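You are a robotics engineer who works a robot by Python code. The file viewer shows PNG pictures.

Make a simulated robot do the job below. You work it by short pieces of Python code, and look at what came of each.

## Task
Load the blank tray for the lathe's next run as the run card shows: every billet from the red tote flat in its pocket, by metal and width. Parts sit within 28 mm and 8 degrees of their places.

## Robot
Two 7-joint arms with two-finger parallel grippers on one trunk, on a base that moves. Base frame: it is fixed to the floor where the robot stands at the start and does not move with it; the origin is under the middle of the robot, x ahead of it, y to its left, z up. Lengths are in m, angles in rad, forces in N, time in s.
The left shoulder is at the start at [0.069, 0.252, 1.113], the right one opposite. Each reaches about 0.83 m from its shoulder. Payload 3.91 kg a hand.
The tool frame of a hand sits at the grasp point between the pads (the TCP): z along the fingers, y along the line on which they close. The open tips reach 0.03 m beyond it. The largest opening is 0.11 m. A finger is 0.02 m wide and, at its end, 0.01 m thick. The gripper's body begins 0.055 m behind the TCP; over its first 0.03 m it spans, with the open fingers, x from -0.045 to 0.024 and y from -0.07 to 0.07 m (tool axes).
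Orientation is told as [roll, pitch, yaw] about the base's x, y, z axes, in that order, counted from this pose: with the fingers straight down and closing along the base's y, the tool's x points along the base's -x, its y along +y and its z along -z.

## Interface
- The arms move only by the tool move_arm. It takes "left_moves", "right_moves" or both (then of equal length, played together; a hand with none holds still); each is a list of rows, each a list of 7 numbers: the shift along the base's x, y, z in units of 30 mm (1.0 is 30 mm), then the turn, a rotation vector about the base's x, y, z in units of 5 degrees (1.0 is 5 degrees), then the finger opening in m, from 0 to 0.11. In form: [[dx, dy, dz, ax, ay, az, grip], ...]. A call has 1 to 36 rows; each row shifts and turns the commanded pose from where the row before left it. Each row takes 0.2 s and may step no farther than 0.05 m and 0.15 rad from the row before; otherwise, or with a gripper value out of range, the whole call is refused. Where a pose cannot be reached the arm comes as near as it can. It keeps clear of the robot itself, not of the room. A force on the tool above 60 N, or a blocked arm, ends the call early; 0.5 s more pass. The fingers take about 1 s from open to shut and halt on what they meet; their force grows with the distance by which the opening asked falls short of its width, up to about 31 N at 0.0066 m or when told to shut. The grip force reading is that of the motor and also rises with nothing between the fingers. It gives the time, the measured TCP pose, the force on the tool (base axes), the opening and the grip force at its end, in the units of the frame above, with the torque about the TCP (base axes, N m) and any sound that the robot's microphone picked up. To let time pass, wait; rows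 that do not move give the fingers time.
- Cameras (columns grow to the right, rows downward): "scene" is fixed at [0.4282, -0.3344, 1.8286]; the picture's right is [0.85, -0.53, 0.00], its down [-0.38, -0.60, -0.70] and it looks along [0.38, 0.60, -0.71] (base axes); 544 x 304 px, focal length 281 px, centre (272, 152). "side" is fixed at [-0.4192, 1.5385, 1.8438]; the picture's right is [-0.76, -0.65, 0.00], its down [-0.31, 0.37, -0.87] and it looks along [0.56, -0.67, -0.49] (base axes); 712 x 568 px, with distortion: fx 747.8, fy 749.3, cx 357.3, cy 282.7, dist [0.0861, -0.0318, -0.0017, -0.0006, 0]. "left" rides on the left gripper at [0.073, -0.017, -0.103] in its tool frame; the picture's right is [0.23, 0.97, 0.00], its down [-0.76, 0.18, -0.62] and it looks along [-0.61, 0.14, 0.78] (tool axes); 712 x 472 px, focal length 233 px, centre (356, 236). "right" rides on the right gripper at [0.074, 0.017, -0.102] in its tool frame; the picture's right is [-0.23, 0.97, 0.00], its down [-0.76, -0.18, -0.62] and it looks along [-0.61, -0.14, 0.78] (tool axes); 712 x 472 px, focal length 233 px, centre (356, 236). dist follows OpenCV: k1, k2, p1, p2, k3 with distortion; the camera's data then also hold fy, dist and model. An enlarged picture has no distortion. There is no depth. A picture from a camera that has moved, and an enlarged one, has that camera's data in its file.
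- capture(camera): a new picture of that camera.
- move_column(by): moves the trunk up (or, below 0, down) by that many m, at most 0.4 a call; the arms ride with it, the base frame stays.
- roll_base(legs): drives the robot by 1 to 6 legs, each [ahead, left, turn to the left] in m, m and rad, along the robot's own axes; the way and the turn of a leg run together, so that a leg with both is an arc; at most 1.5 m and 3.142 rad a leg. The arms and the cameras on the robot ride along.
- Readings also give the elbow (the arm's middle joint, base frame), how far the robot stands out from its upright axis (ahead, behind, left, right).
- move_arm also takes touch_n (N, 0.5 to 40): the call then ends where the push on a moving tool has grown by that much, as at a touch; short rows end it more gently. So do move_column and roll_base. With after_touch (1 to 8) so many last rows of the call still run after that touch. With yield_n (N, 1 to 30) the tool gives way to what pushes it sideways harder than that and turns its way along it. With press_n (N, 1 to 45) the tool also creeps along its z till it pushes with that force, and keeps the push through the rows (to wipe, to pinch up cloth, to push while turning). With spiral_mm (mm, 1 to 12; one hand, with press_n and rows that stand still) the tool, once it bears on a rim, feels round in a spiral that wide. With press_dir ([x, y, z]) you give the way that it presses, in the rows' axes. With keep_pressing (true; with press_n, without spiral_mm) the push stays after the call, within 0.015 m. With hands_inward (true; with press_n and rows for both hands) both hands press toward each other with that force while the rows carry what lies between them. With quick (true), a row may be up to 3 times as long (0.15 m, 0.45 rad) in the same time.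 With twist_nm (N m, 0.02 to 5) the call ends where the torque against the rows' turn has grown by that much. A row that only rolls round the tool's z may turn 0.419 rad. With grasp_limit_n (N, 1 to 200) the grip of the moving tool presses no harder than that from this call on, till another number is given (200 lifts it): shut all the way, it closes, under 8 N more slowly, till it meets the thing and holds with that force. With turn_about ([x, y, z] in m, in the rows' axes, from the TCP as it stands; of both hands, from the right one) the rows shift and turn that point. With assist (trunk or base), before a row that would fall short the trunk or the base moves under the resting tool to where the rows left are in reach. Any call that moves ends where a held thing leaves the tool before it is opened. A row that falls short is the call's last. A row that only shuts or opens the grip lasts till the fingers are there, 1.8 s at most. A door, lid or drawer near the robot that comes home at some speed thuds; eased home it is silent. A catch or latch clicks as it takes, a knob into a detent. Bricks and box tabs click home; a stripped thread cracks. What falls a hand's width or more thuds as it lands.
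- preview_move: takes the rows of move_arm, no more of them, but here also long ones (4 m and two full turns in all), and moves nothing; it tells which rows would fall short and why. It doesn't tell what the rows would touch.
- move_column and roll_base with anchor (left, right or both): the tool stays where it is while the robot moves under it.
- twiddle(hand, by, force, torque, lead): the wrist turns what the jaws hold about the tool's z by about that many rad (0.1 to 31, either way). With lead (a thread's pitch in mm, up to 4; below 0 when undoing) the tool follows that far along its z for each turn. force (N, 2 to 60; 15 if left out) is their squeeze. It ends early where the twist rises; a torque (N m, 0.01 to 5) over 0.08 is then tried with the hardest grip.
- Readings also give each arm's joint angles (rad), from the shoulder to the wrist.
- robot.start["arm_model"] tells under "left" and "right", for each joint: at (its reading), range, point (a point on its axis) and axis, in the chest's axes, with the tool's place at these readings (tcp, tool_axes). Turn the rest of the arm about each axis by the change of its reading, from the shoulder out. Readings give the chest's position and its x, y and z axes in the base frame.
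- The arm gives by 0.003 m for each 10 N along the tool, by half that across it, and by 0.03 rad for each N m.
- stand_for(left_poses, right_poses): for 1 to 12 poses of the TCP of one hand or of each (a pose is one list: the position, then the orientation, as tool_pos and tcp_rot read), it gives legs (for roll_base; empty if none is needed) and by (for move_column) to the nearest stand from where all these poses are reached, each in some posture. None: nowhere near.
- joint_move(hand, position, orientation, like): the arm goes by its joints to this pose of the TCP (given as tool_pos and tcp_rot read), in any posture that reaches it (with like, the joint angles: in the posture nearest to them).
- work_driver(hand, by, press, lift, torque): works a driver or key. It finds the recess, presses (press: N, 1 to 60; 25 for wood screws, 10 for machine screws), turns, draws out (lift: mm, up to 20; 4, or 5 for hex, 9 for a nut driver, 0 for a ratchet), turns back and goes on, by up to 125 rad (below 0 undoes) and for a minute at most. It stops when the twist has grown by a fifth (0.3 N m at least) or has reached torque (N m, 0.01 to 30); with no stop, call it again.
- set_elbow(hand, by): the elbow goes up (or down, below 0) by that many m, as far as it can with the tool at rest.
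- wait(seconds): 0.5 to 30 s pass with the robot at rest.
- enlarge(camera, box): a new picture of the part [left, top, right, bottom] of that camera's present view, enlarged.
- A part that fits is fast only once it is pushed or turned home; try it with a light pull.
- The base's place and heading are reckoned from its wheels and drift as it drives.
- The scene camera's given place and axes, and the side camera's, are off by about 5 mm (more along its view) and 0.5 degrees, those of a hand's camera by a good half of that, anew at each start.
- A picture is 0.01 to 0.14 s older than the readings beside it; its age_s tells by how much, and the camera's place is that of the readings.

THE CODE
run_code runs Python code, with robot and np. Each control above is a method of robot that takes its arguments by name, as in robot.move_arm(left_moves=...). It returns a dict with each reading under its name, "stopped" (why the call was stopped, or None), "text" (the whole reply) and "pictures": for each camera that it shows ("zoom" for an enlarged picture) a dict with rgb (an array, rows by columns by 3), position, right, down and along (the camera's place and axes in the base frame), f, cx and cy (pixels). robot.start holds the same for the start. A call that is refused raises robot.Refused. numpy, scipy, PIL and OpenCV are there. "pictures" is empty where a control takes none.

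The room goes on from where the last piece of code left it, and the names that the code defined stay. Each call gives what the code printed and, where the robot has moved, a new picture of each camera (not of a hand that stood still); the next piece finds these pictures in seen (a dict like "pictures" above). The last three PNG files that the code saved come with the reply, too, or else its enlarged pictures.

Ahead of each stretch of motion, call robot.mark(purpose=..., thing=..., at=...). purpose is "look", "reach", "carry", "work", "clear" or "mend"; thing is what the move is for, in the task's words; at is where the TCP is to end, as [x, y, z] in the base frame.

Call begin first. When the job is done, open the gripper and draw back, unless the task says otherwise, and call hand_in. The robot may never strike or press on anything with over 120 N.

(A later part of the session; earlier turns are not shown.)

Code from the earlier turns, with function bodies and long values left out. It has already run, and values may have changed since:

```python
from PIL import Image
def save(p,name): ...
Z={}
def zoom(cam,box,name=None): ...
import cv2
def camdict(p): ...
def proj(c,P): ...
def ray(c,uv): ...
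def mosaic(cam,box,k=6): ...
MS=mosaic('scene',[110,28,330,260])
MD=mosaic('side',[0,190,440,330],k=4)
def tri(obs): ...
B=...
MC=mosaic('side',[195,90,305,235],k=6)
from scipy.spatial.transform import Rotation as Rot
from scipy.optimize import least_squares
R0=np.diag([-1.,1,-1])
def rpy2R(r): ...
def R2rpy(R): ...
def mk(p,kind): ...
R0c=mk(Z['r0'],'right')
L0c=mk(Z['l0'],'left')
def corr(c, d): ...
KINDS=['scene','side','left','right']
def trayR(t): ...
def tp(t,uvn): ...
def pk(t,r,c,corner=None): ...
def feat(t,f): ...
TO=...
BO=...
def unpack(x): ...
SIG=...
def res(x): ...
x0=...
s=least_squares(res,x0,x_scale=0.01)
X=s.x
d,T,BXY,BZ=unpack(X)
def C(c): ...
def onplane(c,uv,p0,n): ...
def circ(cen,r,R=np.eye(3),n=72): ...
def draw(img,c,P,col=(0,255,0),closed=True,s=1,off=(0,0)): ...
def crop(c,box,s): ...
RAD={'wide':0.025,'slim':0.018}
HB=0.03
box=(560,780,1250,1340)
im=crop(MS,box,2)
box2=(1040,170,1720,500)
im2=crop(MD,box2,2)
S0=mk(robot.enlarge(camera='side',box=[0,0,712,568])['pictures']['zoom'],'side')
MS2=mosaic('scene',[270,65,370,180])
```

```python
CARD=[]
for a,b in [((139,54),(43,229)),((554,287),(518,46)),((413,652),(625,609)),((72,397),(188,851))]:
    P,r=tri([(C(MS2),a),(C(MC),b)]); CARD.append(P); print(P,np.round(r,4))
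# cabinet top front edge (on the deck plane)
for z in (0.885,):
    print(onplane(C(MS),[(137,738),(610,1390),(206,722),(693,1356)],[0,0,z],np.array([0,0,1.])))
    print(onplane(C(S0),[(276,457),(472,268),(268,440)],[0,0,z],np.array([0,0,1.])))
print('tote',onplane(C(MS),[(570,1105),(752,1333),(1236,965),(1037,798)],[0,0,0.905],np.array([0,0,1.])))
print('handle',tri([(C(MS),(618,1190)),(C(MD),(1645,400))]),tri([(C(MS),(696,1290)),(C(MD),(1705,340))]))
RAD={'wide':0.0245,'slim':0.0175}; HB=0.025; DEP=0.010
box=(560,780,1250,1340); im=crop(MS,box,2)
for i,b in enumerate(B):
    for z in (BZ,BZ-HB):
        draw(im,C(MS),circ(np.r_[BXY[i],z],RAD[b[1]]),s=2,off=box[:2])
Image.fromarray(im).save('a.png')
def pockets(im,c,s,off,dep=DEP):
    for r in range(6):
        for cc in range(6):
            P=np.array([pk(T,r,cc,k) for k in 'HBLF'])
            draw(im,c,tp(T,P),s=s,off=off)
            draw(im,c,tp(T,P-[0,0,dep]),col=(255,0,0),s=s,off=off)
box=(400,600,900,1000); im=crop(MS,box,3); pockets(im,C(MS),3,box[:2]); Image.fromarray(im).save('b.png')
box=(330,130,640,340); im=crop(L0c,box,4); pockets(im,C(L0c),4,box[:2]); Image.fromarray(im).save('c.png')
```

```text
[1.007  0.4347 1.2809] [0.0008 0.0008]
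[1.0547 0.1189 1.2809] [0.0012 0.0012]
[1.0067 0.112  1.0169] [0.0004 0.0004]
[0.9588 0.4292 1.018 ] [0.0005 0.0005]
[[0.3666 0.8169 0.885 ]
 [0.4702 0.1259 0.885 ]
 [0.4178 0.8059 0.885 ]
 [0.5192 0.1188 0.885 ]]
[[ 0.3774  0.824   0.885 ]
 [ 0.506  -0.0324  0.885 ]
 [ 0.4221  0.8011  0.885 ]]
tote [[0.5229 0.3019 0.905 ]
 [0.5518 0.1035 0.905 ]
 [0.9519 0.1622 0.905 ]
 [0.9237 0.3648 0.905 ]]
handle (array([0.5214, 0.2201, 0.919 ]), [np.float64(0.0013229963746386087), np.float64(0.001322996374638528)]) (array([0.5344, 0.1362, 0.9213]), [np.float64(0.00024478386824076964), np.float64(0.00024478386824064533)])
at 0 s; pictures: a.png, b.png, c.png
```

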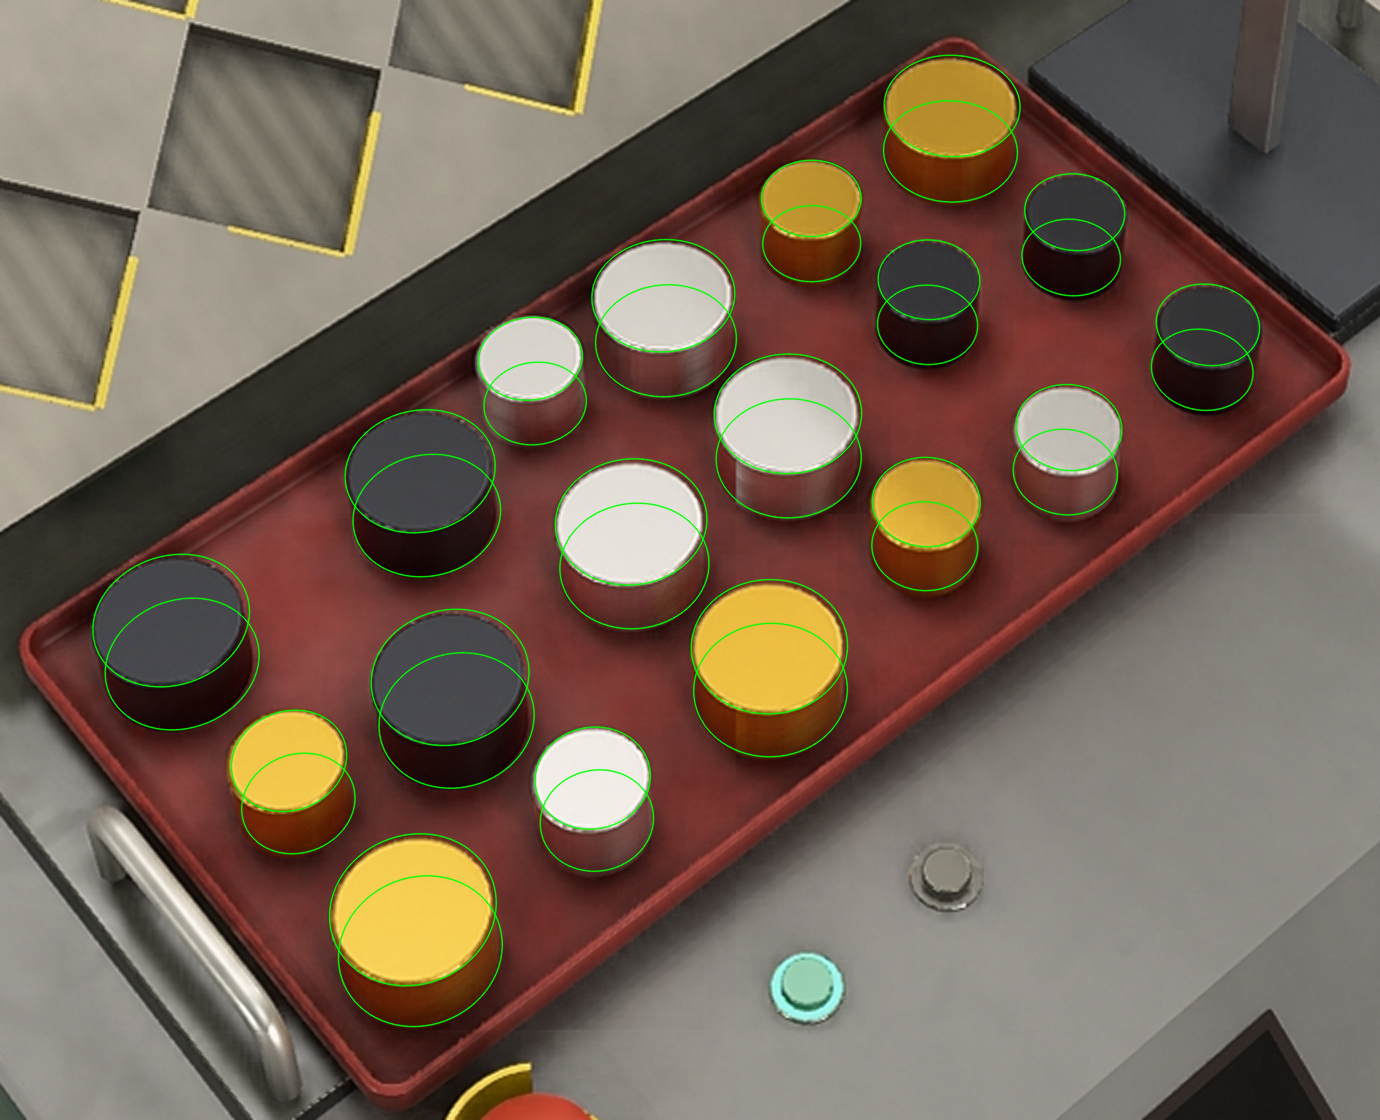

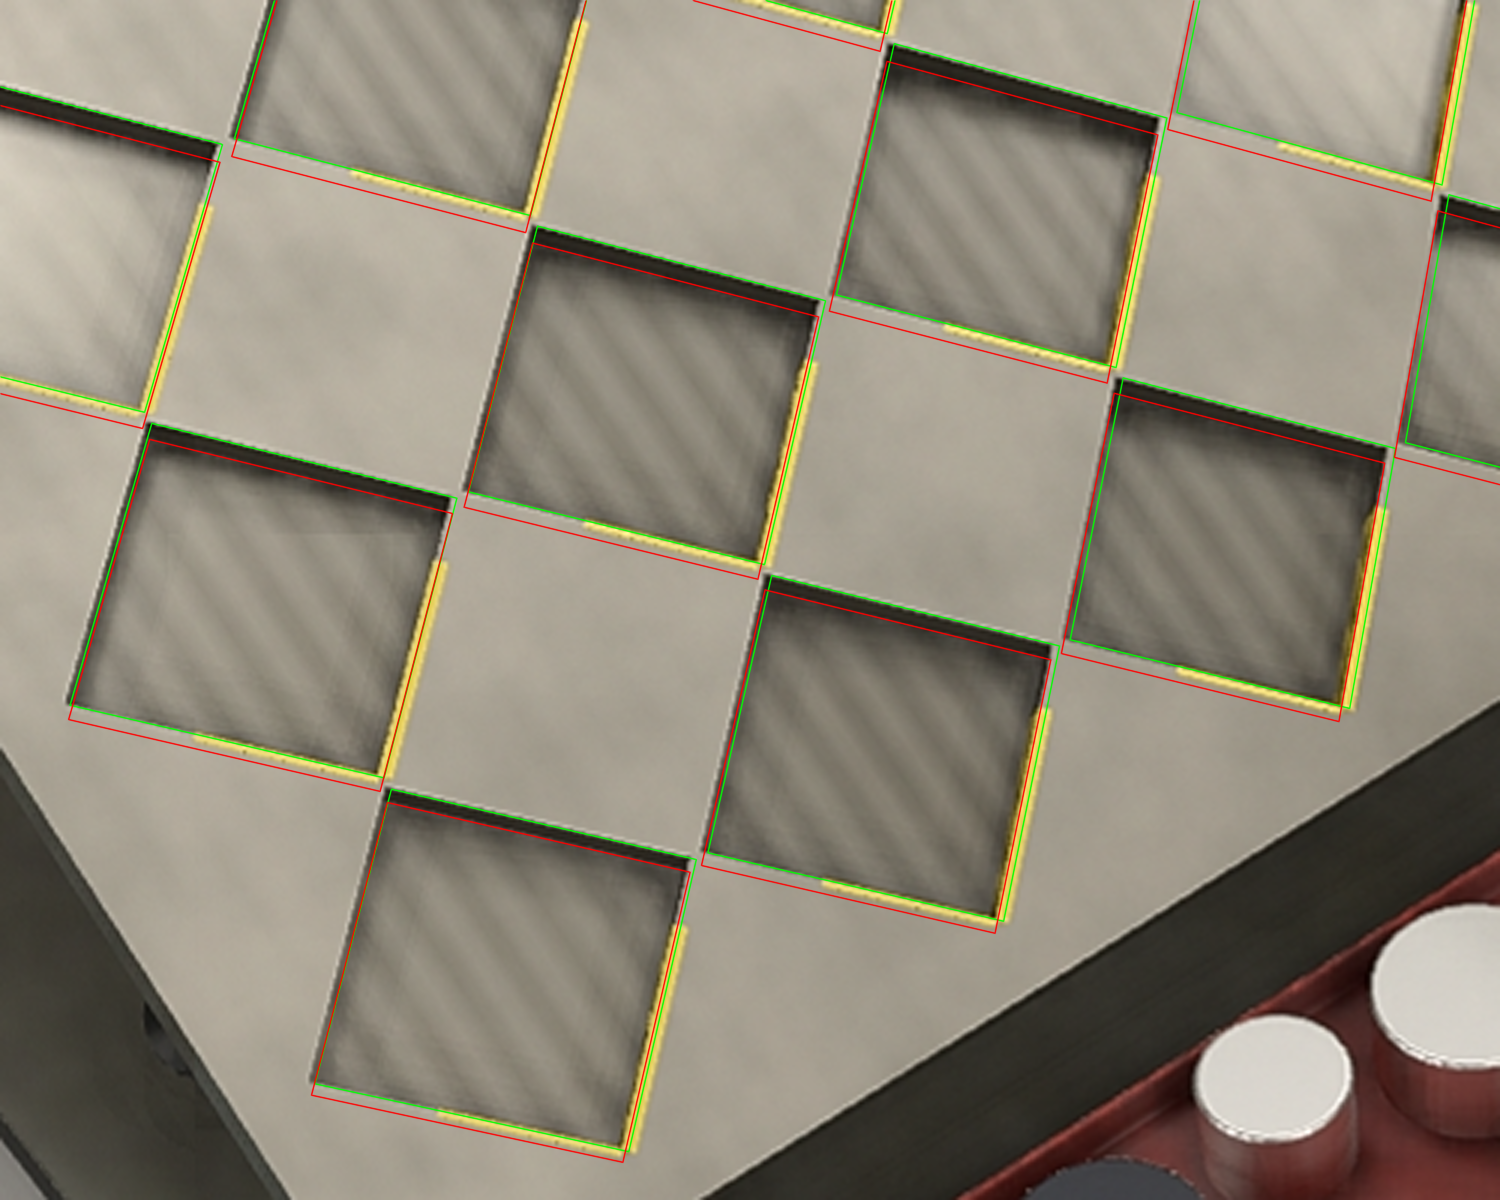

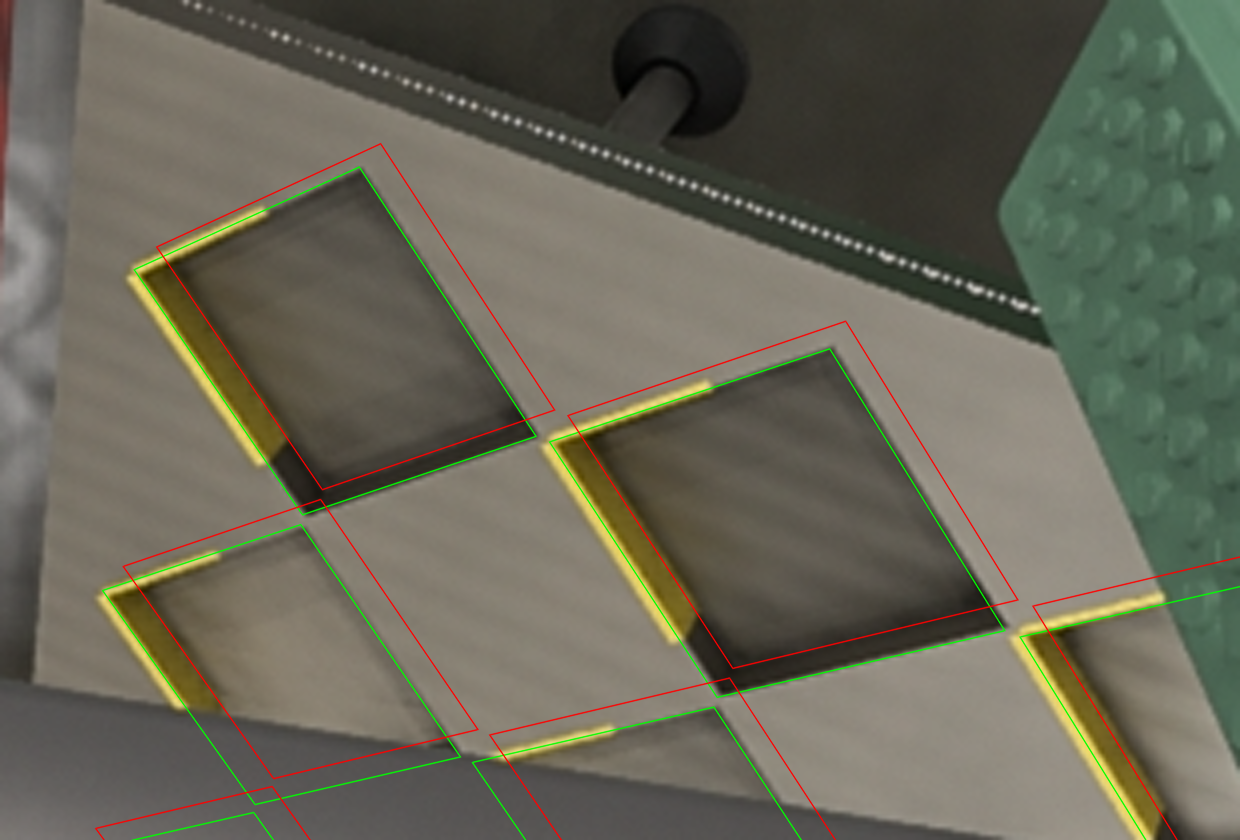

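```python
DEP=0.0125
RT=trayR(T); YAW0=T[5]
def Rz(a): return Rot.from_euler('z',a).as_matrix()
PLAN_CARD={(0,0):('alu','slim'),(0,1):('steel','wide'),(0,2):('brass','slim'),(0,3):('alu','wide'),(0,4):('steel','slim'),(0,5):('brass','wide'),
(1,0):('brass','wide'),(1,1):('steel','slim'),(1,2):('alu','wide'),(1,3):('brass','slim'),(1,4):('steel','wide'),(1,5):('alu','slim'),
(2,2):('brass','wide'),(2,3):('brass','slim'),(2,4):('alu','slim'),(2,5):('steel','wide'),(3,4):('steel','slim'),(3,5):('alu','wide')}
for k in PLAN_CARD: print(k,PLAN_CARD[k],tp(T,pk(T,*k))[0])
for psi in (0,45,-45,90,-90):
    ps=[]
    for i in (0,3,13,17):
        ps.append([*BXY[i],BZ+0.02,*R2rpy(Rz(YAW0+np.radians(psi))@R0)])
    for k in ((0,0),(1,0),(0,5),(3,5),(3,4),(2,2)):
        ps.append([*tp(T,pk(T,*k)+[0,-0.015,0.035])[0],*R2rpy(RT@Rz(np.radians(psi))@R0)])
    r=robot.stand_for(left_poses=[[float(v) for v in p] for p in ps]); print(psi,r['text'])
zoom('side',[430,50,560,210],'a'); zoom('scene',[0,70,190,304],'b');
```

```text
(0, 0) ('alu', 'slim') [0.5072 0.8125 1.2084]
(0, 1) ('steel', 'wide') [0.5197 0.7274 1.1607]
(0, 2) ('brass', 'slim') [0.5322 0.6422 1.1129]
(0, 3) ('alu', 'wide') [0.5447 0.5571 1.0651]
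(0, 4) ('steel', 'slim') [0.5572 0.4719 1.0173]
(0, 5) ('brass', 'wide') [0.5697 0.3867 0.9696]
(1, 0) ('brass', 'wide') [0.6045 0.8271 1.208 ]
(1, 1) ('steel', 'slim') [0.617  0.7419 1.1602]
(1, 2) ('alu', 'wide') [0.6296 0.6568 1.1124]
(1, 3) ('brass', 'slim') [0.6421 0.5716 1.0647]
(1, 4) ('steel', 'wide') [0.6546 0.4865 1.0169]
(1, 5) ('alu', 'slim') [0.6671 0.4013 0.9691]
(2, 2) ('brass', 'wide') [0.7269 0.6713 1.112 ]
(2, 3) ('brass', 'slim') [0.7394 0.5862 1.0642]
(2, 4) ('alu', 'slim') [0.7519 0.501  1.0164]
(2, 5) ('steel', 'wide') [0.7644 0.4159 0.9686]
(3, 4) ('steel', 'slim') [0.8493 0.5156 1.0159]
(3, 5) ('alu', 'wide') [0.8618 0.4304 0.9682]
0 legs: [[0.3, 0.225, 0.0], [0.0, 0.0, -0.262]]
by: 0.1
45 legs: [[0.3, 0.225, 0.0], [0.0, 0.0, -0.262]]
by: 0.1
-45 legs: [[0.3, 0.225, 0.0], [0.0, 0.0, -0.262]]
by: 0.1
90 legs: [[0.3, 0.225, 0.0], [0.0, 0.0, -0.262]]
by: 0.1
-90 legs: [[0.3, 0.225, 0.0], [0.0, 0.0, -0.262]]
by: 0.1
at 0 s; pictures: scene, side, a.png, b.png
```

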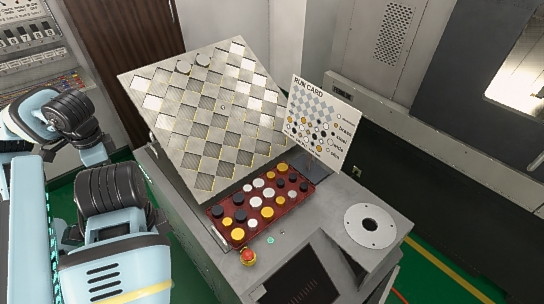

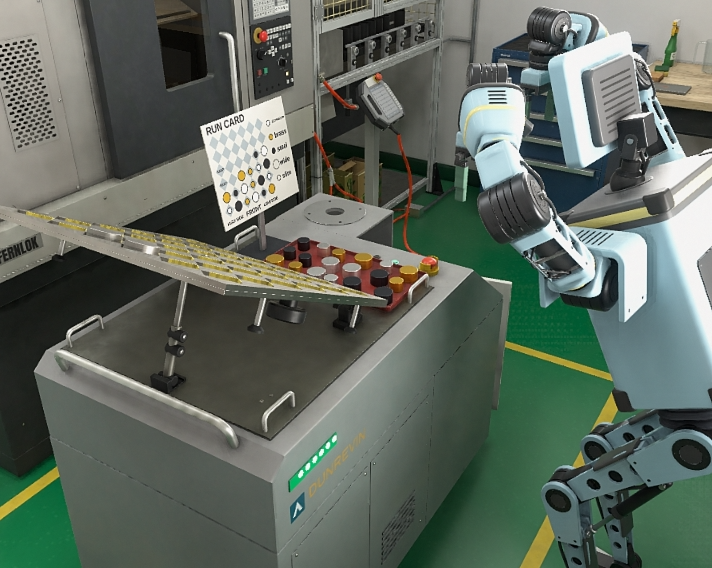

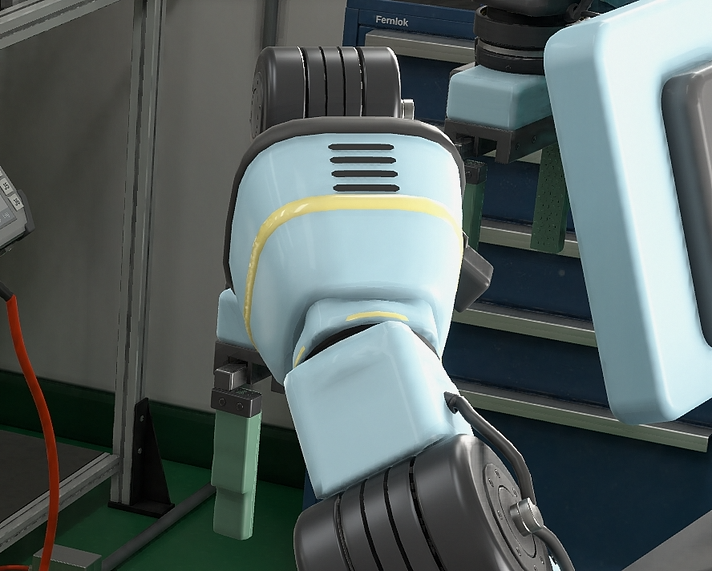

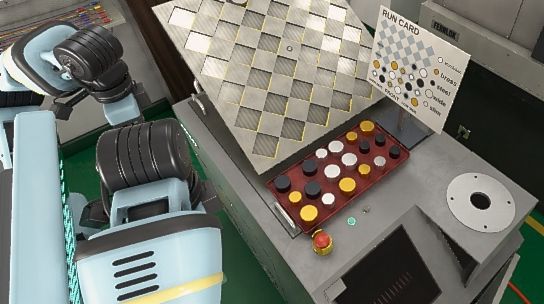

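```python
a=mk(zoom('side',[480,330,712,568],'a'),'side'); b=mk(zoom('right',[180,0,480,150],'b'),'right'); c=mk(zoom('left',[150,0,600,200],'c'),'left')
ez=np.array([0,0,1.])
Lf=mk(robot.start['pictures']['left'],'left'); Rf=mk(robot.start['pictures']['right'],'right')
for z in (0,0.15,0.3,0.5):
    print(z,onplane(C(Lf),[(0,0),(178,0),(356,0),(530,0),(711,0)],[0,0,z],ez)[:,:2].round(2).tolist(),onplane(C(Rf),[(0,0),(178,0),(315,0),(530,0),(711,0)],[0,0,z],ez)[:,:2].round(2).tolist())
print('cab foot',onplane(C(Lf),[(226,91),(440,112)],[0,0,0],ez))
for y in (0.05,0.1,0.15):
    print('knee',y,onplane(C(S0),[(541,497),(612,400),(608,350)],[0,y,0],np.array([0,1.,0])))
```

```text
0 [[0.44, -1.23], [0.26, -0.5], [0.09, 0.23], [-0.08, 0.95], [-0.26, 1.68]] [[-0.22, -1.47], [-0.04, -0.72], [0.09, -0.14], [0.3, 0.77], [0.49, 1.55]]
0.15 [[0.42, -1.06], [0.26, -0.41], [0.11, 0.24], [-0.05, 0.87], [-0.2, 1.53]] [[-0.17, -1.32], [-0.01, -0.64], [0.11, -0.13], [0.3, 0.69], [0.47, 1.38]]
0.3 [[0.4, -0.9], [0.26, -0.33], [0.12, 0.24], [-0.01, 0.8], [-0.15, 1.38]] [[-0.11, -1.16], [0.03, -0.57], [0.13, -0.11], [0.3, 0.61], [0.45, 1.22]]
0.5 [[0.37, -0.69], [0.26, -0.22], [0.15, 0.25], [0.04, 0.7], [-0.08, 1.18]] [[-0.04, -0.96], [0.07, -0.47], [0.16, -0.09], [0.3, 0.5], [0.42, 1.01]]
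cab foot [[ 0.5629 -0.3331  0.    ]
 [ 0.3966  0.7701  0.    ]]
knee 0.05 [[0.1805 0.05   0.326 ]
 [0.0478 0.05   0.724 ]
 [0.0801 0.05   0.8522]]
knee 0.1 [[0.1604 0.1    0.3769]
 [0.0322 0.1    0.7615]
 [0.0634 0.1    0.8854]]
knee 0.15 [[0.1404 0.15   0.4278]
 [0.0166 0.15   0.7991]
 [0.0468 0.15   0.9187]]
at 0 s; pictures: a.png, b.png, c.png
```

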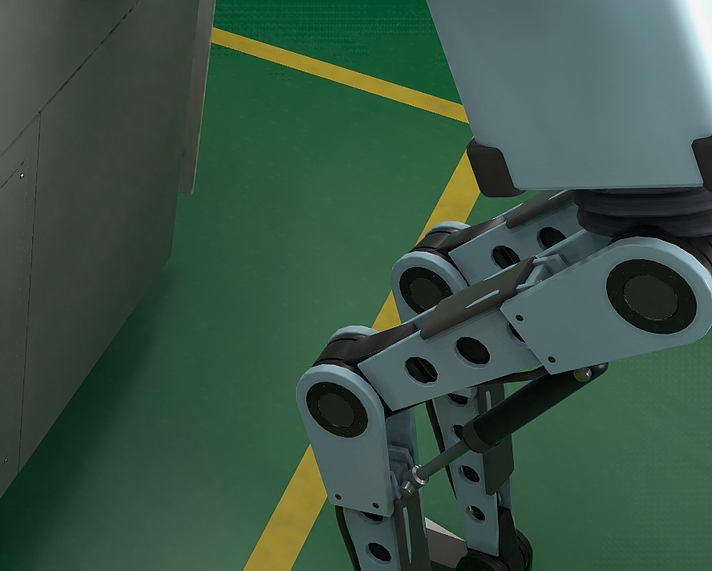

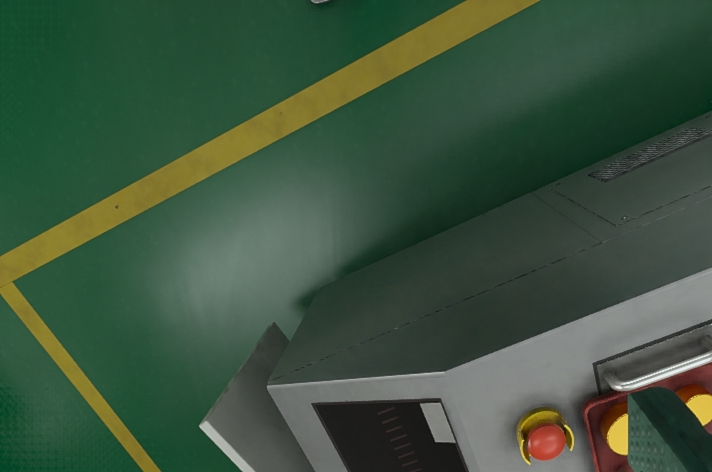

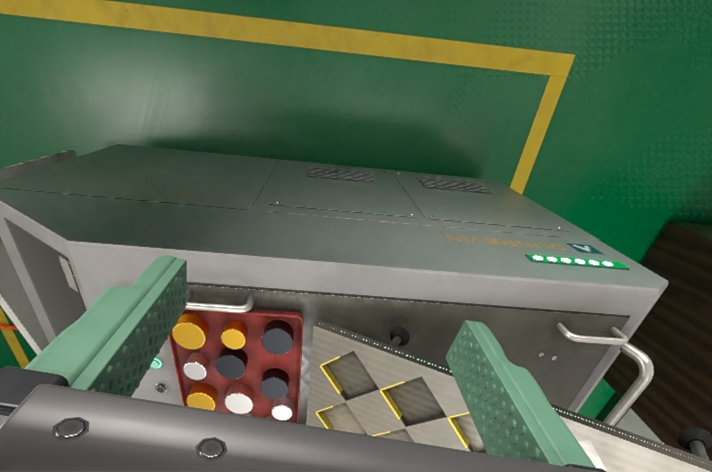

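```python
AM=robot.start['arm_model']
def fk(hand,q,Pc=np.zeros(3),Rc=np.eye(3),full=False):
    m=AM[hand]; R=Rc.copy(); p=Pc.copy(); pts=[]; ax=[]
    for i in range(7):
        a=np.array(m['axis'][i]); a/=np.linalg.norm(a); o=np.array(m['point'][i])
        pts.append(p+R@o); ax.append(R@a)
        th=q[i]-m['at'][i]; K=np.array([[0,-a[2],a[1]],[a[2],0,-a[0]],[-a[1],a[0],0]])
        Ri=np.eye(3)+np.sin(th)*K+(1-np.cos(th))*K@K
        p=p+R@(o-Ri@o); R=R@Ri
    tcp=p+R@np.array(m['tcp']); Rt=R@np.array(m['tool_axes']).T
    return (tcp,Rt,np.array(pts),np.array(ax)) if full else (tcp,Rt)
st=robot.start
Pc0=np.array(st['chest position']); Rc0=np.array(st['chest axes']).T
for h in ('left','right'):
    t,R,pts,ax=fk(h,np.array(st[h+'_joint angles']),Pc0,Rc0,True); print(t,R2rpy(R),pts[3],pts[5])
    print('zero',fk(h,np.zeros(7),full=True))
r=robot.preview_move(left_moves=[[5,0,-3,0,0,0,0.08]]); print(r['text'], r.keys())
r=robot.preview_move(left_moves=[[15,0,-10,0,0,0,0.08]]); print(r['text'])
```

```text
[0.319  0.2927 1.284 ] [-0.0004  0.0008  0.0012] [0.1276 0.4922 1.3368] [0.3192 0.2928 1.4741]
zero (array([ 0.0199,  0.252 , -0.8301]), array([[-0.9999,  0.0001, -0.0001],
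       [ 0.0001,  1.    , -0.    ],
       [ 0.0001, -0.    , -0.9999]]), array([[ 0.02  ,  0.182 ,  0.    ],
       [ 0.02  ,  0.252 ,  0.    ],
       [ 0.02  ,  0.252 , -0.0999],
       [ 0.0499,  0.252 , -0.3328],
       [ 0.0199,  0.252 , -0.4312],
       [ 0.0199,  0.252 , -0.6401],
       [ 0.0199,  0.252 , -0.6951]]), array([[ 0.    , -1.    ,  0.    ],
       [ 1.    ,  0.    , -0.    ],
       [-0.    , -0.    ,  1.    ],
       [-0.0001, -1.    , -0.0001],
       [ 0.0001, -0.0001,  1.    ],
       [-0.0001, -1.    , -0.    ],
       [ 0.0001,  0.    ,  1.    ]]))
[ 0.3652 -0.0263  1.3334] [ 0.0005 -0.0006 -0.    ] [ 0.2775 -0.2811  1.3724] [ 0.3651 -0.0264  1.5234]
zero (array([ 0.02  , -0.2521, -0.8301]), array([[-1.    , -0.0001,  0.0001],
       [-0.0001,  1.    , -0.0001],
       [-0.0001, -0.0001, -1.    ]]), array([[ 0.02  , -0.182 ,  0.    ],
       [ 0.02  , -0.252 ,  0.    ],
       [ 0.02  , -0.252 , -0.0998],
       [ 0.05  , -0.2521, -0.3328],
       [ 0.02  , -0.252 , -0.4311],
       [ 0.02  , -0.252 , -0.6401],
       [ 0.02  , -0.2521, -0.6951]]), array([[ 0.    , -1.    ,  0.    ],
       [-1.    ,  0.    , -0.0001],
       [ 0.    , -0.    , -1.    ],
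       [-0.    , -1.    ,  0.    ],
       [ 0.    , -0.0001, -1.    ],
       [ 0.    , -1.    ,  0.0001],
       [ 0.0001, -0.0001, -1.    ]]))
every row is in reach dict_keys(['stopped', 'text', 'every row is in reach', 'pictures'])
left hand would fall short: row 1 (row 1: joint 2 at its end (1 is at the shoulder); short by 0.167 m and 0.0 rad; no clear posture reaches the last pose from here; it does with the base 0.2 m ahead and 0.0 to the left; with assist the robot looks for a place from which the rows are in reach)
at 0 s; pictures: scene, side
```

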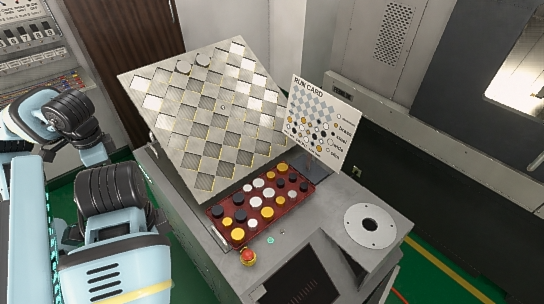

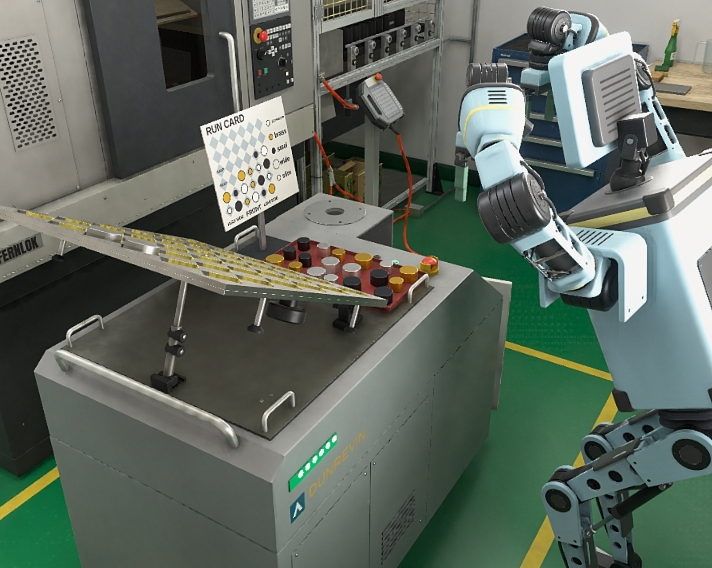

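```python
LIM=np.array(AM['left']['range'])
def Rx(a): c,s=np.cos(a),np.sin(a); return np.array([[1,0,0],[0,c,-s],[0,s,c]])
def Ry(a): c,s=np.cos(a),np.sin(a); return np.array([[c,0,s],[0,1,0],[-s,0,c]])
def Rz(a): c,s=np.cos(a),np.sin(a); return np.array([[c,-s,0],[s,c,0],[0,0,1]])
SH=np.array([0.02,0.252,0]); E0=np.array([0.03,0,-0.3328]); F0=np.array([-0.03,0,-0.3073]); RZ0=np.diag([-1.,1,-1])
def ik_all(P,R,Pc,Rc,n=72):
    """left arm: all swivels; returns q (m,7), elbow (m,3) in base, margin"""
    p=Rc.T@(P-Pc); Rt=Rc.T@R; w=p-0.19*Rt[:,2]-SH; D=np.linalg.norm(w)
    l1,l2=np.linalg.norm(E0),np.linalg.norm(F0)
    cs=(D*D-l1*l1-l2*l2)/(2*l1*l2)
    if abs(cs)>1: return np.zeros((0,7)),np.zeros((0,3)),np.zeros(0)
    q4=np.arccos(cs)+np.arctan2(.03,.3328)+np.arctan2(.03,.3073)
    w0=E0+Ry(-q4)@F0
    Ra=Rot.align_vectors([w],[w0])[0].as_matrix()
    ph=np.linspace(0,2*np.pi,n,endpoint=False)
    Rs=Rot.from_rotvec(ph[:,None]*w/D).as_matrix()@Ra
    e=Rot.from_matrix(Rs).as_euler('YXZ'); Q=[];E=[]
    Rw=np.transpose(Rs@Ry(-q4),(0,2,1))@Rt@RZ0.T
    g=Rot.from_matrix(Rw).as_euler('ZYZ')
    wrap=lambda a:(a+np.pi)%(2*np.pi)-np.pi
    for s1 in (0,1):
        a=np.stack([-e[:,0],e[:,1],e[:,2]],1) if s1==0 else np.stack([wrap(-e[:,0]+np.pi),wrap(np.pi-e[:,1]),wrap(e[:,2]+np.pi)],1)
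        for s2 in (0,1):
            b=np.stack([g[:,0],-g[:,1],g[:,2]],1) if s2==0 else np.stack([wrap(g[:,0]+np.pi),g[:,1],wrap(g[:,2]+np.pi)],1)
            Q.append(np.c_[a,np.full(n,q4),b]); E.append((SH+Rs@E0)@Rc.T+Pc)
    Q=np.vstack(Q);E=np.vstack(E); mg=np.minimum(Q-LIM[:,0],LIM[:,1]-Q).min(1)
    return Q,E,mg
q=np.array(st['left_joint angles']); t,R=fk('left',q,Pc0,Rc0)
Q,E,mg=ik_all(t,R,Pc0,Rc0,720); j=np.argmin(np.abs(Q-q).sum(1)); print(Q[j],q,E[j])
def traydist(P):
    l=(np.atleast_2d(P)-T[:3])@RT; dd=np.maximum(np.abs(l-[0,0,0.0])-[T[8],T[9],0.013],0); return np.linalg.norm(dd,axis=1)
def chest(bx,by,th,dz,pitch=0.502,cx=0.052):
    return np.array([bx,by,0])+Rz(th)@np.array([cx,0,1.122+dz]),Rz(th)@Ry(pitch)
def targets(psi=0):
    ps=[]
    for i in (0,3,13,17): ps.append((f'b{i}',np.r_[BXY[i],BZ+0.02],Rz(YAW0+psi)@R0))
    for k in ((0,0),(1,0),(0,2),(0,5),(3,5),(2,2)):
        ps.append((str(k),tp(T,pk(T,*k)+[0,-0.015,0.035])[0],RT@Rz(psi)@R0))
    ps.append(('up00',tp(T,pk(T,0,0)+[0,-0.015,0.085])[0],RT@Rz(psi)@R0))
    return ps
def best(P,R,Pc,Rc):
    Q,E,mg=ik_all(P,R,Pc,Rc,48)
    if len(Q)==0: return -9,None,None
    m=np.minimum(Q-LIM[:,0],LIM[:,1]-Q)[:,:6].min(1)
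    ok=(Q[:,5]>0)
    sc=np.where(ok,np.minimum(m,(traydist(E)-0.09)*5),-8); j=np.argmax(sc); return sc[j],Q[j],E[j]
U=np.array([np.cos(YAW0),np.sin(YAW0)]); V=np.array([-U[1],U[0]])
out=[]
for dz in (0,0.06,0.12):
  for th in np.radians([8.5,-10,-25,-40]):
    for u in (0.22,0.26,0.30):
      for v in (0,0.06,0.12,0.18,0.24):
        bx,by=u*U+v*V; Pc,Rc=chest(bx,by,th,dz)
        sc=[best(P,R,Pc,Rc)[0] for n,P,R in targets()]
        out.append((min(sc),dz,np.degrees(th),u,v,np.round(sc,2)))
out.sort(key=lambda o:-o[0])
for o in out[:25]: print(np.round(o[:5],2),o[5])
```

```text
[ 0.314   2.2581  1.0126  1.8173 -0.6493  1.9569 -2.266 ] [ 0.318  2.26   1.007  1.817 -0.648  1.955 -2.269] [0.1283 0.4926 1.3362]
[0.14 0.12 8.5  0.26 0.  ] [0.55 0.27 0.14 0.32 0.54 0.54 0.34 0.19 0.44 0.35 0.48]
[  0.1    0.   -10.     0.26   0.18] [0.27 0.41 0.1  0.49 0.44 0.45 0.12 0.2  0.28 0.22 0.41]
[  0.09   0.12 -10.     0.22   0.12] [0.48 0.38 0.13 0.44 0.55 0.58 0.09 0.19 0.39 0.43 0.54]
[0.09 0.06 8.5  0.26 0.  ] [0.43 0.34 0.09 0.28 0.53 0.56 0.38 0.16 0.41 0.29 0.49]
[  0.08   0.   -25.     0.22   0.24] [0.23 0.35 0.11 0.46 0.49 0.48 0.08 0.21 0.24 0.27 0.39]
[  0.08   0.06 -10.     0.22   0.12] [0.36 0.51 0.08 0.39 0.56 0.57 0.16 0.16 0.35 0.35 0.5 ]
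[0.08 0.12 8.5  0.3  0.06] [0.49 0.3  0.08 0.36 0.41 0.41 0.11 0.14 0.41 0.34 0.37]
[0.08 0.   8.5  0.26 0.  ] [0.37 0.35 0.08 0.27 0.48 0.45 0.3  0.17 0.34 0.27 0.4 ]
[  0.08   0.   -10.     0.22   0.12] [0.31 0.42 0.08 0.39 0.45 0.47 0.22 0.17 0.3  0.27 0.41]
[  0.05   0.12 -10.     0.22   0.06] [0.5  0.63 0.05 0.28 0.64 0.66 0.18 0.1  0.4  0.46 0.59]
[0.03 0.06 8.5  0.3  0.06] [0.4  0.33 0.03 0.32 0.42 0.39 0.19 0.11 0.39 0.3  0.36]
[0.02 0.   8.5  0.3  0.06] [0.33 0.33 0.02 0.31 0.42 0.42 0.26 0.12 0.33 0.25 0.37]
[  0.01   0.   -10.     0.3    0.24] [0.24 0.29 0.19 0.39 0.37 0.33 0.01 0.28 0.28 0.18 0.32]
[  0.01   0.   -10.     0.3    0.18] [0.28 0.41 0.01 0.42 0.45 0.43 0.02 0.1  0.28 0.25 0.42]
[0.01 0.12 8.5  0.3  0.  ] [0.53 0.5  0.01 0.21 0.53 0.53 0.22 0.06 0.41 0.42 0.5 ]
[  0.     0.12 -10.     0.22   0.  ] [0.52 0.65 0.   0.15 0.65 0.63 0.31 0.04 0.41 0.51 0.55]
[ -0.     0.06 -10.     0.26   0.18] [ 0.33  0.44  0.11  0.5   0.43  0.46 -0.    0.18  0.36  0.3   0.42]
[ -0.01   0.06 -10.     0.22   0.06] [ 0.39  0.54 -0.01  0.23  0.55  0.56  0.25  0.07  0.34  0.39  0.48]
[ -0.01   0.   -25.     0.26   0.24] [ 0.21  0.36  0.03  0.46  0.45  0.48 -0.01  0.12  0.23  0.25  0.41]
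[ -0.02   0.   -10.     0.22   0.06] [ 0.3   0.48 -0.02  0.23  0.47  0.44  0.34  0.08  0.32  0.39  0.38]
[ -0.03   0.06 -25.     0.22   0.18] [ 0.28  0.48 -0.03  0.33  0.52  0.54  0.    0.05  0.31  0.37  0.49]
[ -0.03   0.06 -10.     0.26   0.12] [ 0.33  0.49 -0.03  0.3   0.56  0.55  0.05  0.05  0.34  0.34  0.48]
[ -0.03   0.12 -10.     0.26   0.12] [ 0.46  0.61  0.03  0.35  0.46  0.57 -0.03  0.08  0.37  0.41  0.48]
[ -0.03   0.   -25.     0.22   0.18] [ 0.25  0.4  -0.03  0.32  0.45  0.45  0.12  0.06  0.24  0.41  0.37]
[ -0.04   0.   -10.     0.26   0.12] [ 0.31  0.43 -0.04  0.3   0.46  0.48  0.17  0.06  0.29  0.27  0.41]
at 0 s; pictures: none, as the robot has not moved
```

```python
def report(Pc,Rc,tg,sgn=1):
    for n,P,R in tg:
        Q,E,mg=ik_all(P,R,Pc,Rc,120)
        if len(Q)==0: print(n,'out'); continue
        m=np.minimum(Q-LIM[:,0],LIM[:,1]-Q)[:,:6].min(1)
        ok=(Q[:,5]*sgn>0)&(Q[:,1]<np.pi/2)&(m>0)
        if not ok.any(): print(n,'none'); continue
        Qo,Eo=Q[ok],E[ok]; cost=(((Qo-LIM.mean(1))/(LIM[:,1]-LIM[:,0]))[:,:6]**2).sum(1); j=np.argmin(cost); k=np.argmax(np.where(traydist(Eo)>0.12,m[ok],-1))
        print(n,'ez range',Eo[:,2].min().round(2),Eo[:,2].max().round(2),'| mid',Qo[j].round(2),Eo[j].round(2),traydist(Eo[j]).round(2),'| best',Qo[k].round(2),Eo[k].round(2),traydist(Eo[k]).round(2))
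for (dz,th,u,v) in [(0.12,8.5,0.25,-0.02),(0.12,0,0.23,0.0),(0.0,8.5,0.25,-0.02)]:
    bx,by=u*U+v*V; Pc,Rc=chest(bx,by,np.radians(th),dz); print(dz,th,bx,by,'shoulder',Pc+Rc@SH)
    report(Pc,Rc,targets())
```

```text
0.12 8.5 0.25020848607119106 0.017196322221992386 shoulder [0.2817 0.2767 1.2324]
b0 ez range 1.11 1.24 | mid [ 1.9   0.26 -1.55  0.69 -1.66  1.43 -2.71] [0.59 0.38 1.18] [0.17] | best [ 1.99  0.25 -1.82  0.69 -1.41  1.34 -2.71] [0.6  0.38 1.2 ] [0.19]
b3 out
b13 ez range 1.02 1.34 | mid [ 1.42  0.93 -1.23  2.36 -1.97  1.69 -1.8 ] [0.43 0.55 1.11] [0.06] | best [ 2.12  0.9  -2.01  2.36 -1.84  1.27 -1.65] [0.47 0.55 1.23] [0.13]
b17 ez range 1.02 1.41 | mid [ 1.74  0.5  -1.58  2.2  -1.91  1.6  -1.45] [0.55 0.45 1.13] [0.1] | best [ 1.84  0.5  -1.69  2.2  -1.87  1.51 -1.42] [0.56 0.45 1.16] [0.12]
(0, 0) ez range 1.16 1.47 | mid [2.16 0.2  1.15 1.5  1.58 1.48 1.42] [0.58 0.42 1.27] [0.24] | best [2.23 0.17 1.21 1.5  1.51 1.41 1.42] [0.58 0.41 1.29] [0.26]
(1, 0) ez range 1.18 1.45 | mid [2.18 0.23 1.15 1.13 1.55 1.48 1.76] [0.58 0.43 1.28] [0.24] | best [2.26 0.2  1.26 1.13 1.42 1.39 1.77] [0.58 0.42 1.3 ] [0.26]
(0, 2) ez range 1.06 1.48 | mid [ 1.6  -0.16  0.87  2.1   1.81  1.81  1.46] [0.59 0.29 1.1 ] [0.15] | best [ 1.63 -0.18  0.9   2.1   1.78  1.77  1.45] [0.59 0.28 1.11] [0.16]
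(0, 5) ez range 1.19 1.38 | mid [ 1.88  0.9  -1.62  2.3  -1.87  2.   -1.74] [0.47 0.55 1.19] [0.09] | best [ 2.23  0.84 -2.02  2.3  -1.76  1.76 -1.68] [0.49 0.54 1.26] [0.16]
(3, 5) ez range 1.08 1.28 | mid [ 2.    0.33 -1.7   0.88 -1.95  1.69 -2.58] [0.59 0.4  1.21] [0.19] | best [ 2.15  0.28 -2.08  0.88 -1.62  1.53 -2.54] [0.6  0.39 1.24] [0.23]
(2, 2) ez range 1.11 1.42 | mid [ 1.82 -0.12  0.93  1.32  1.75  1.63  2.07] [0.61 0.31 1.17] [0.2] | best [ 2.55  0.96 -2.12  1.32 -1.76  1.64 -2.87] [0.44 0.56 1.32] [0.2]
up00 ez range 1.2 1.48 | mid [2.2  0.17 1.04 1.51 1.54 1.58 1.42] [0.58 0.41 1.29] [0.26] | best [2.29 0.12 1.15 1.51 1.43 1.47 1.43] [0.58 0.39 1.32] [0.29]
0.12 0 0.22747034764502896 0.034018244255835314 shoulder [0.297  0.286  1.2324]
b0 ez range 1.08 1.26 | mid [ 1.86  0.47 -1.46  0.86 -1.72  1.46 -2.61] [0.6  0.41 1.17] [0.15] | best [ 2.02  0.46 -1.87  0.86 -1.39  1.3  -2.61] [0.61 0.41 1.21] [0.19]
b3 ez range 1.12 1.23 | mid [ 1.91  0.13 -1.57  0.58 -1.64  1.42 -2.54] [0.63 0.3  1.18] [0.22] | best [ 1.91  0.13 -1.57  0.58 -1.64  1.42 -2.54] [0.63 0.3  1.18] [0.22]
b13 ez range 1.02 1.32 | mid [ 1.32  1.04 -1.12  2.41 -1.98  1.68 -1.73] [0.45 0.56 1.11] [0.04] | best [ 2.16  1.03 -2.07  2.41 -1.86  1.26 -1.58] [0.49 0.56 1.24] [0.13]
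b17 ez range 1.02 1.4 | mid [ 1.68  0.62 -1.51  2.23 -1.93  1.63 -1.39] [0.56 0.45 1.12] [0.09] | best [ 1.85  0.61 -1.69  2.23 -1.87  1.49 -1.35] [0.58 0.45 1.16] [0.13]
(0, 0) ez range 1.16 1.47 | mid [2.2  0.32 1.16 1.58 1.55 1.45 1.36] [0.6  0.42 1.28] [0.25] | best [2.3  0.28 1.24 1.58 1.44 1.33 1.37] [0.6  0.4  1.31] [0.28]
(1, 0) ez range 1.17 1.46 | mid [2.23 0.32 1.2  1.23 1.47 1.42 1.69] [0.6  0.42 1.29] [0.25] | best [2.31 0.29 1.3  1.23 1.34 1.33 1.71] [0.6  0.41 1.31] [0.28]
(0, 2) ez range 1.06 1.48 | mid [ 1.69 -0.1   1.01  2.17  1.73  1.7   1.39] [0.61 0.28 1.12] [0.18] | best [ 1.69 -0.1   1.01  2.17  1.73  1.7   1.39] [0.61 0.28 1.12] [0.18]
(0, 5) ez range 1.19 1.35 | mid [ 1.87  1.03 -1.62  2.36 -1.84  1.99 -1.67] [0.49 0.56 1.19] [0.09] | best [ 2.14  1.   -1.92  2.36 -1.78  1.85 -1.63] [0.5  0.55 1.23] [0.13]
(3, 5) ez range 1.07 1.29 | mid [ 1.96  0.53 -1.61  1.01 -2.    1.75 -2.51] [0.6  0.43 1.2 ] [0.17] | best [ 2.18  0.47 -2.09  1.01 -1.64  1.55 -2.46] [0.61 0.41 1.25] [0.22]
(2, 2) ez range 1.1 1.45 | mid [ 1.85 -0.05  1.04  1.42  1.67  1.58  2.  ] [0.63 0.3  1.17] [0.21] | best [ 1.82 -0.03  1.    1.42  1.71  1.61  2.01] [0.62 0.3  1.17] [0.2]
up00 ez range 1.2 1.48 | mid [2.24 0.28 1.05 1.58 1.5  1.54 1.37] [0.6 0.4 1.3] [0.27] | best [2.37 0.22 1.17 1.58 1.35 1.39 1.39] [0.6  0.39 1.34] [0.31]
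0.0 8.5 0.25020848607119106 0.017196322221992386 shoulder [0.2817 0.2767 1.1124]
b0 ez range 1.03 1.2 | mid [ 2.09  0.3  -1.54  0.78 -1.58  1.61 -2.67] [0.59 0.39 1.12] [0.12] | best [ 2.25  0.27 -1.97  0.78 -1.2   1.45 -2.7 ] [0.59 0.39 1.16] [0.15]
b3 ez range 1.08 1.16 | mid [ 2.1  -0.05 -1.56  0.47 -1.57  1.6  -2.62] [0.62 0.28 1.12] [0.18] | best [ 2.1  -0.05 -1.56  0.47 -1.57  1.6  -2.62] [0.62 0.28 1.12] [0.18]
b13 ez range 1.02 1.3 | mid [ 1.77  0.93 -1.16  2.41 -1.57  1.81 -1.69] [0.46 0.56 1.06] [0.02] | best [ 2.63  0.89 -2.11  2.41 -1.4   1.26 -1.74] [0.45 0.55 1.22] [0.13]
b17 ez range 1.01 1.36 | mid [ 2.01  0.49 -1.44  2.25 -1.55  1.68 -1.38] [0.57 0.45 1.1 ] [0.07] | best [ 2.27  0.49 -1.7   2.25 -1.45  1.44 -1.4 ] [0.56 0.45 1.17] [0.13]
(0, 0) ez range 1.16 1.36 | mid [2.39 0.28 0.97 1.22 1.45 1.64 1.51] [0.55 0.44 1.23] [0.19] | best [2.5  0.23 1.11 1.22 1.29 1.52 1.54] [0.55 0.42 1.26] [0.22]
(1, 0) ez range 1.19 1.33 | mid [2.46 0.36 1.03 0.74 1.42 1.63 1.9 ] [0.53 0.46 1.24] [0.19] | best [2.53 0.32 1.2  0.74 1.23 1.55 1.92] [0.53 0.45 1.26] [0.21]
(0, 2) ez range 1.06 1.35 | mid [ 1.89 -0.07  0.74  1.95  1.57  1.9   1.36] [0.61 0.32 1.07] [0.11] | best [ 1.98 -0.16  0.85  1.95  1.49  1.77  1.37] [0.62 0.3  1.1 ] [0.15]
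(0, 5) ez range 1.19 1.31 | mid [ 2.43  0.89 -1.8   2.32 -1.46  1.96 -1.76] [0.46 0.55 1.19] [0.09] | best [ 2.63  0.84 -2.03  2.32 -1.41  1.81 -1.78] [0.46 0.54 1.23] [0.14]
(3, 5) ez range 1.03 1.23 | mid [ 2.19  0.34 -1.68  0.91 -1.88  1.85 -2.65] [0.59 0.41 1.15] [0.14] | best [ 2.39  0.27 -2.17  0.91 -1.45  1.64 -2.63] [0.58 0.39 1.2 ] [0.19]
(2, 2) ez range 1.09 1.34 | mid [ 2.09 -0.07  0.92  1.14  1.58  1.73  2.05] [0.61 0.33 1.14] [0.16] | best [ 2.11 -0.08  0.97  1.14  1.54  1.7   2.05] [0.61 0.32 1.14] [0.17]
up00 ez range 1.2 1.36 | mid [2.46 0.27 0.88 1.16 1.43 1.73 1.53] [0.55 0.43 1.25] [0.21] | best [2.55 0.2  1.03 1.16 1.26 1.61 1.56] [0.54 0.41 1.27] [0.24]
at 0 s; pictures: none, as the robot has not moved
```

```python
MY=np.diag([1.,-1,1])
def ikh(hand,P,R,Pc,Rc,n=72):
    if hand=='left': return ik_all(P,R,Pc,Rc,n)
    Q,E,mg=ik_all(MY@P,MY@R@MY,MY@Pc,MY@Rc@MY,n); return Q,E@MY,mg
q=np.array(st['right_joint angles']); t,R=fk('right',q,Pc0,Rc0)
Q,E,mg=ikh('right',t,R,Pc0,Rc0,720); j=np.argmin(np.abs(Q-q).sum(1)); print(Q[j],q,E[j])
def bestc(hand,P,R,Pc,Rc,n=48):
    Q,E,mg=ikh(hand,P,R,Pc,Rc,n)
    if len(Q)==0: return -9,None,None
    m=np.minimum(Q-LIM[:,0],LIM[:,1]-Q)[:,:6].min(1)
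    ok=(Q[:,5]>0)&(Q[:,2]<0)&(Q[:,1]<np.pi/2)
    sc=np.where(ok,np.minimum(np.minimum(m,1.45-Q[:,1]),(traydist(E)-0.09)*5),-8); j=np.argmax(sc); return sc[j],Q[j],E[j]
out=[]
for dz in (0,0.12):
  for th in np.radians([-5,8.5,20,35,50]):
    for u in (0.16,0.20,0.24,0.28):
      for v in (0.36,0.42,0.48,0.54,0.60,0.66):
        bx,by=u*U+v*V; Pc,Rc=chest(bx,by,th,dz)
        sc=[bestc('right',P,R,Pc,Rc)[0] for n,P,R in targets()]
        out.append((min(sc),dz,np.degrees(th),u,v,np.round(sc,2)))
out.sort(key=lambda o:-o[0])
for o in out[:20]: print(np.round(o[:5],2),o[5])
print('wall',onplane(C(Lf),[(572,140),(711,28),(535,262)],[0,0,0],ez))
S1=mk(robot.start['pictures']['scene'],'scene'); print('wall',onplane(C(S1),[(127,145),(60,186),(133,148)],[0,0,0.1],ez))
```

```text
[ 2.9596  0.1752 -1.4724  1.2503 -0.7495  2.0112 -1.8258] [ 2.96   0.175 -1.473  1.25  -0.749  2.011 -1.826] [ 0.2777 -0.2811  1.3723]
[0.03 0.12 8.5  0.28 0.42] [0.69 0.68 0.05 0.12 0.09 0.03 0.48 0.09 0.86 0.52 0.17]
[-0.05  0.12  8.5   0.24  0.42] [ 0.52  0.35  0.18  0.25  0.08 -0.05  0.59  0.23  0.77  0.44  0.15]
[-0.2   0.    8.5   0.28  0.42] [ 0.59  0.56 -0.01  0.06  0.05 -0.2   0.56  0.07  0.72  0.46  0.09]
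[-2.03  0.12 20.    0.28  0.36] [ 0.71  0.53 -0.08 -2.03  0.13  0.1   0.47 -0.05  0.7   0.65  0.19]
[-2.04  0.12 20.    0.24  0.36] [ 0.7   0.64  0.04 -2.04  0.13  0.04  0.57  0.07  0.78  0.6   0.2 ]
[-2.23  0.12  8.5   0.28  0.48] [ 0.68  0.67  0.06 -2.23  0.28  0.25  0.33  0.11  0.81  0.69  0.34]
[-2.24  0.    8.5   0.28  0.48] [ 0.57  0.54 -0.   -2.24  0.23  0.16  0.49  0.09  0.67  0.58  0.25]
[-2.27  0.12 20.    0.24  0.42] [ 0.69  0.59  0.02 -2.27  0.33  0.3   0.4   0.06  0.68  0.77  0.38]
[-2.27  0.12 20.    0.2   0.42] [ 0.65  0.47  0.15 -2.27  0.33  0.25  0.52  0.2   0.79  0.72  0.39]
[-2.28  0.12 20.    0.28  0.42] [ 0.64  0.46 -0.1  -2.28  0.32  0.32  0.3  -0.07  0.61  0.77  0.38]
[-2.29  0.   20.    0.24  0.42] [ 0.57  0.54 -0.05 -2.29  0.26  0.15  0.56  0.04  0.65  0.59  0.28]
[-2.33  0.   20.    0.28  0.42] [ 0.55  0.44 -0.18 -2.33  0.26  0.22  0.46 -0.09  0.56  0.58  0.28]
[-2.41  0.12 35.    0.24  0.36] [ 0.42  0.3  -0.15 -2.41  0.48  0.5   0.32 -1.92  0.51  0.78  0.52]
[-2.42  0.12 35.    0.28  0.36] [ 0.35  0.28 -0.26 -2.42  0.45  0.5   0.24 -1.87  0.48  0.76  0.48]
[-2.42  0.12 35.    0.2   0.36] [ 0.5   0.37 -0.03 -2.42  0.5   0.48  0.42  0.    0.53  0.78  0.53]
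[-2.43  0.12  8.5   0.28  0.54] [ 0.67  0.49  0.11 -2.43  0.46  0.44  0.21  0.16  0.76  0.76  0.49]
[-2.43  0.12 35.    0.16  0.36] [ 0.64  0.47  0.1  -2.43  0.5   0.43  0.52  0.14  0.57  0.77  0.54]
[-2.44  0.    8.5   0.28  0.54] [ 0.56  0.51  0.05 -2.44  0.38  0.35  0.38  0.15  0.63  0.57  0.39]
[-2.48  0.   35.    0.2   0.36] [ 0.48  0.28 -0.1  -2.48  0.39  0.3   0.57 -1.99  0.45  0.6   0.4 ]
[-2.48  0.12 20.    0.24  0.48] [ 0.66  0.56  0.04 -2.48  0.51  0.5   0.26 -2.06  0.6   0.78  0.53]
wall [[ 0.3526  1.5692  0.    ]
 [-0.1922  1.7865  0.    ]
 [ 1.2473  2.0507  0.    ]]
wall [[ 0.2921  1.8818  0.1   ]
 [-0.2521  1.6825  0.1   ]
 [ 0.3283  1.8136  0.1   ]]
at 0 s; pictures: none, as the robot has not moved
```

```python
import time
def sf(P,R):
    r=robot.stand_for(right_poses=[[float(v) for v in np.r_[P,R2rpy(R)]]]); return r
t0=time.time()
for el in (0,35,60,80):
    e=np.radians(el); dirv=np.array([np.cos(e),0,np.sin(e)])
    R=Ry(-np.pi/2-e+1e-3)@R0
    row=[]
    for L in (0.80,0.83,0.86,0.89,0.92,0.95):
        r=sf(np.array([0.069,-0.252,1.113])+L*dirv,R); row.append((L,r.get('legs'),r.get('by')))
    print(el,R[:,2].round(2),row)
print(time.time()-t0)
```

```text
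0 [ 1.  0. -0.] [(0.8, [[0.15, 0.0, 0.0]], 0.0), (0.83, [[0.15, 0.0, 0.0]], 0.0), (0.86, [[0.15, 0.0, 0.0]], -0.1), (0.89, [[0.225, 0.0, 0.0]], 0.0), (0.92, [[0.225, 0.0, 0.0]], 0.0), (0.95, [[0.3, 0.075, 0.0]], 0.0)]
35 [0.82 0.   0.57] [(0.8, [[0.15, 0.0, 0.0]], 0.0), (0.83, [[0.15, 0.0, 0.0]], 0.1), (0.86, [[0.15, 0.0, 0.0]], 0.1), (0.89, [[0.225, 0.0, 0.0]], 0.1), (0.92, [[0.225, 0.0, 0.0]], 0.1), (0.95, [[0.3, 0.075, 0.0]], 0.1)]
60 [0.5  0.   0.87] [(0.8, [[0.075, 0.0, 0.0]], 0.1), (0.83, [[0.15, 0.0, 0.0]], 0.1), (0.86, [[0.15, 0.0, 0.0]], 0.1), (0.89, [[0.225, 0.0, 0.0]], 0.1), (0.92, [[0.225, 0.0, 0.0], [0.0, 0.0, 0.262]], 0.1), (0.95, [[0.225, 0.0, 0.0], [0.0, 0.0, 0.262]], 0.1)]
80 [0.17 0.   0.98] [(0.8, [], 0.1), (0.83, [[0.075, 0.0, 0.0]], 0.1), (0.86, [[0.075, 0.0, 0.0]], 0.1), (0.89, [[0.075, 0.0, 0.0]], 0.1), (0.92, [[0.0, -0.075, 0.0], [0.0, 0.0, 0.524]], 0.1), (0.95, None, None)]
2.85131573677063
at 0 s; pictures: scene, side
```

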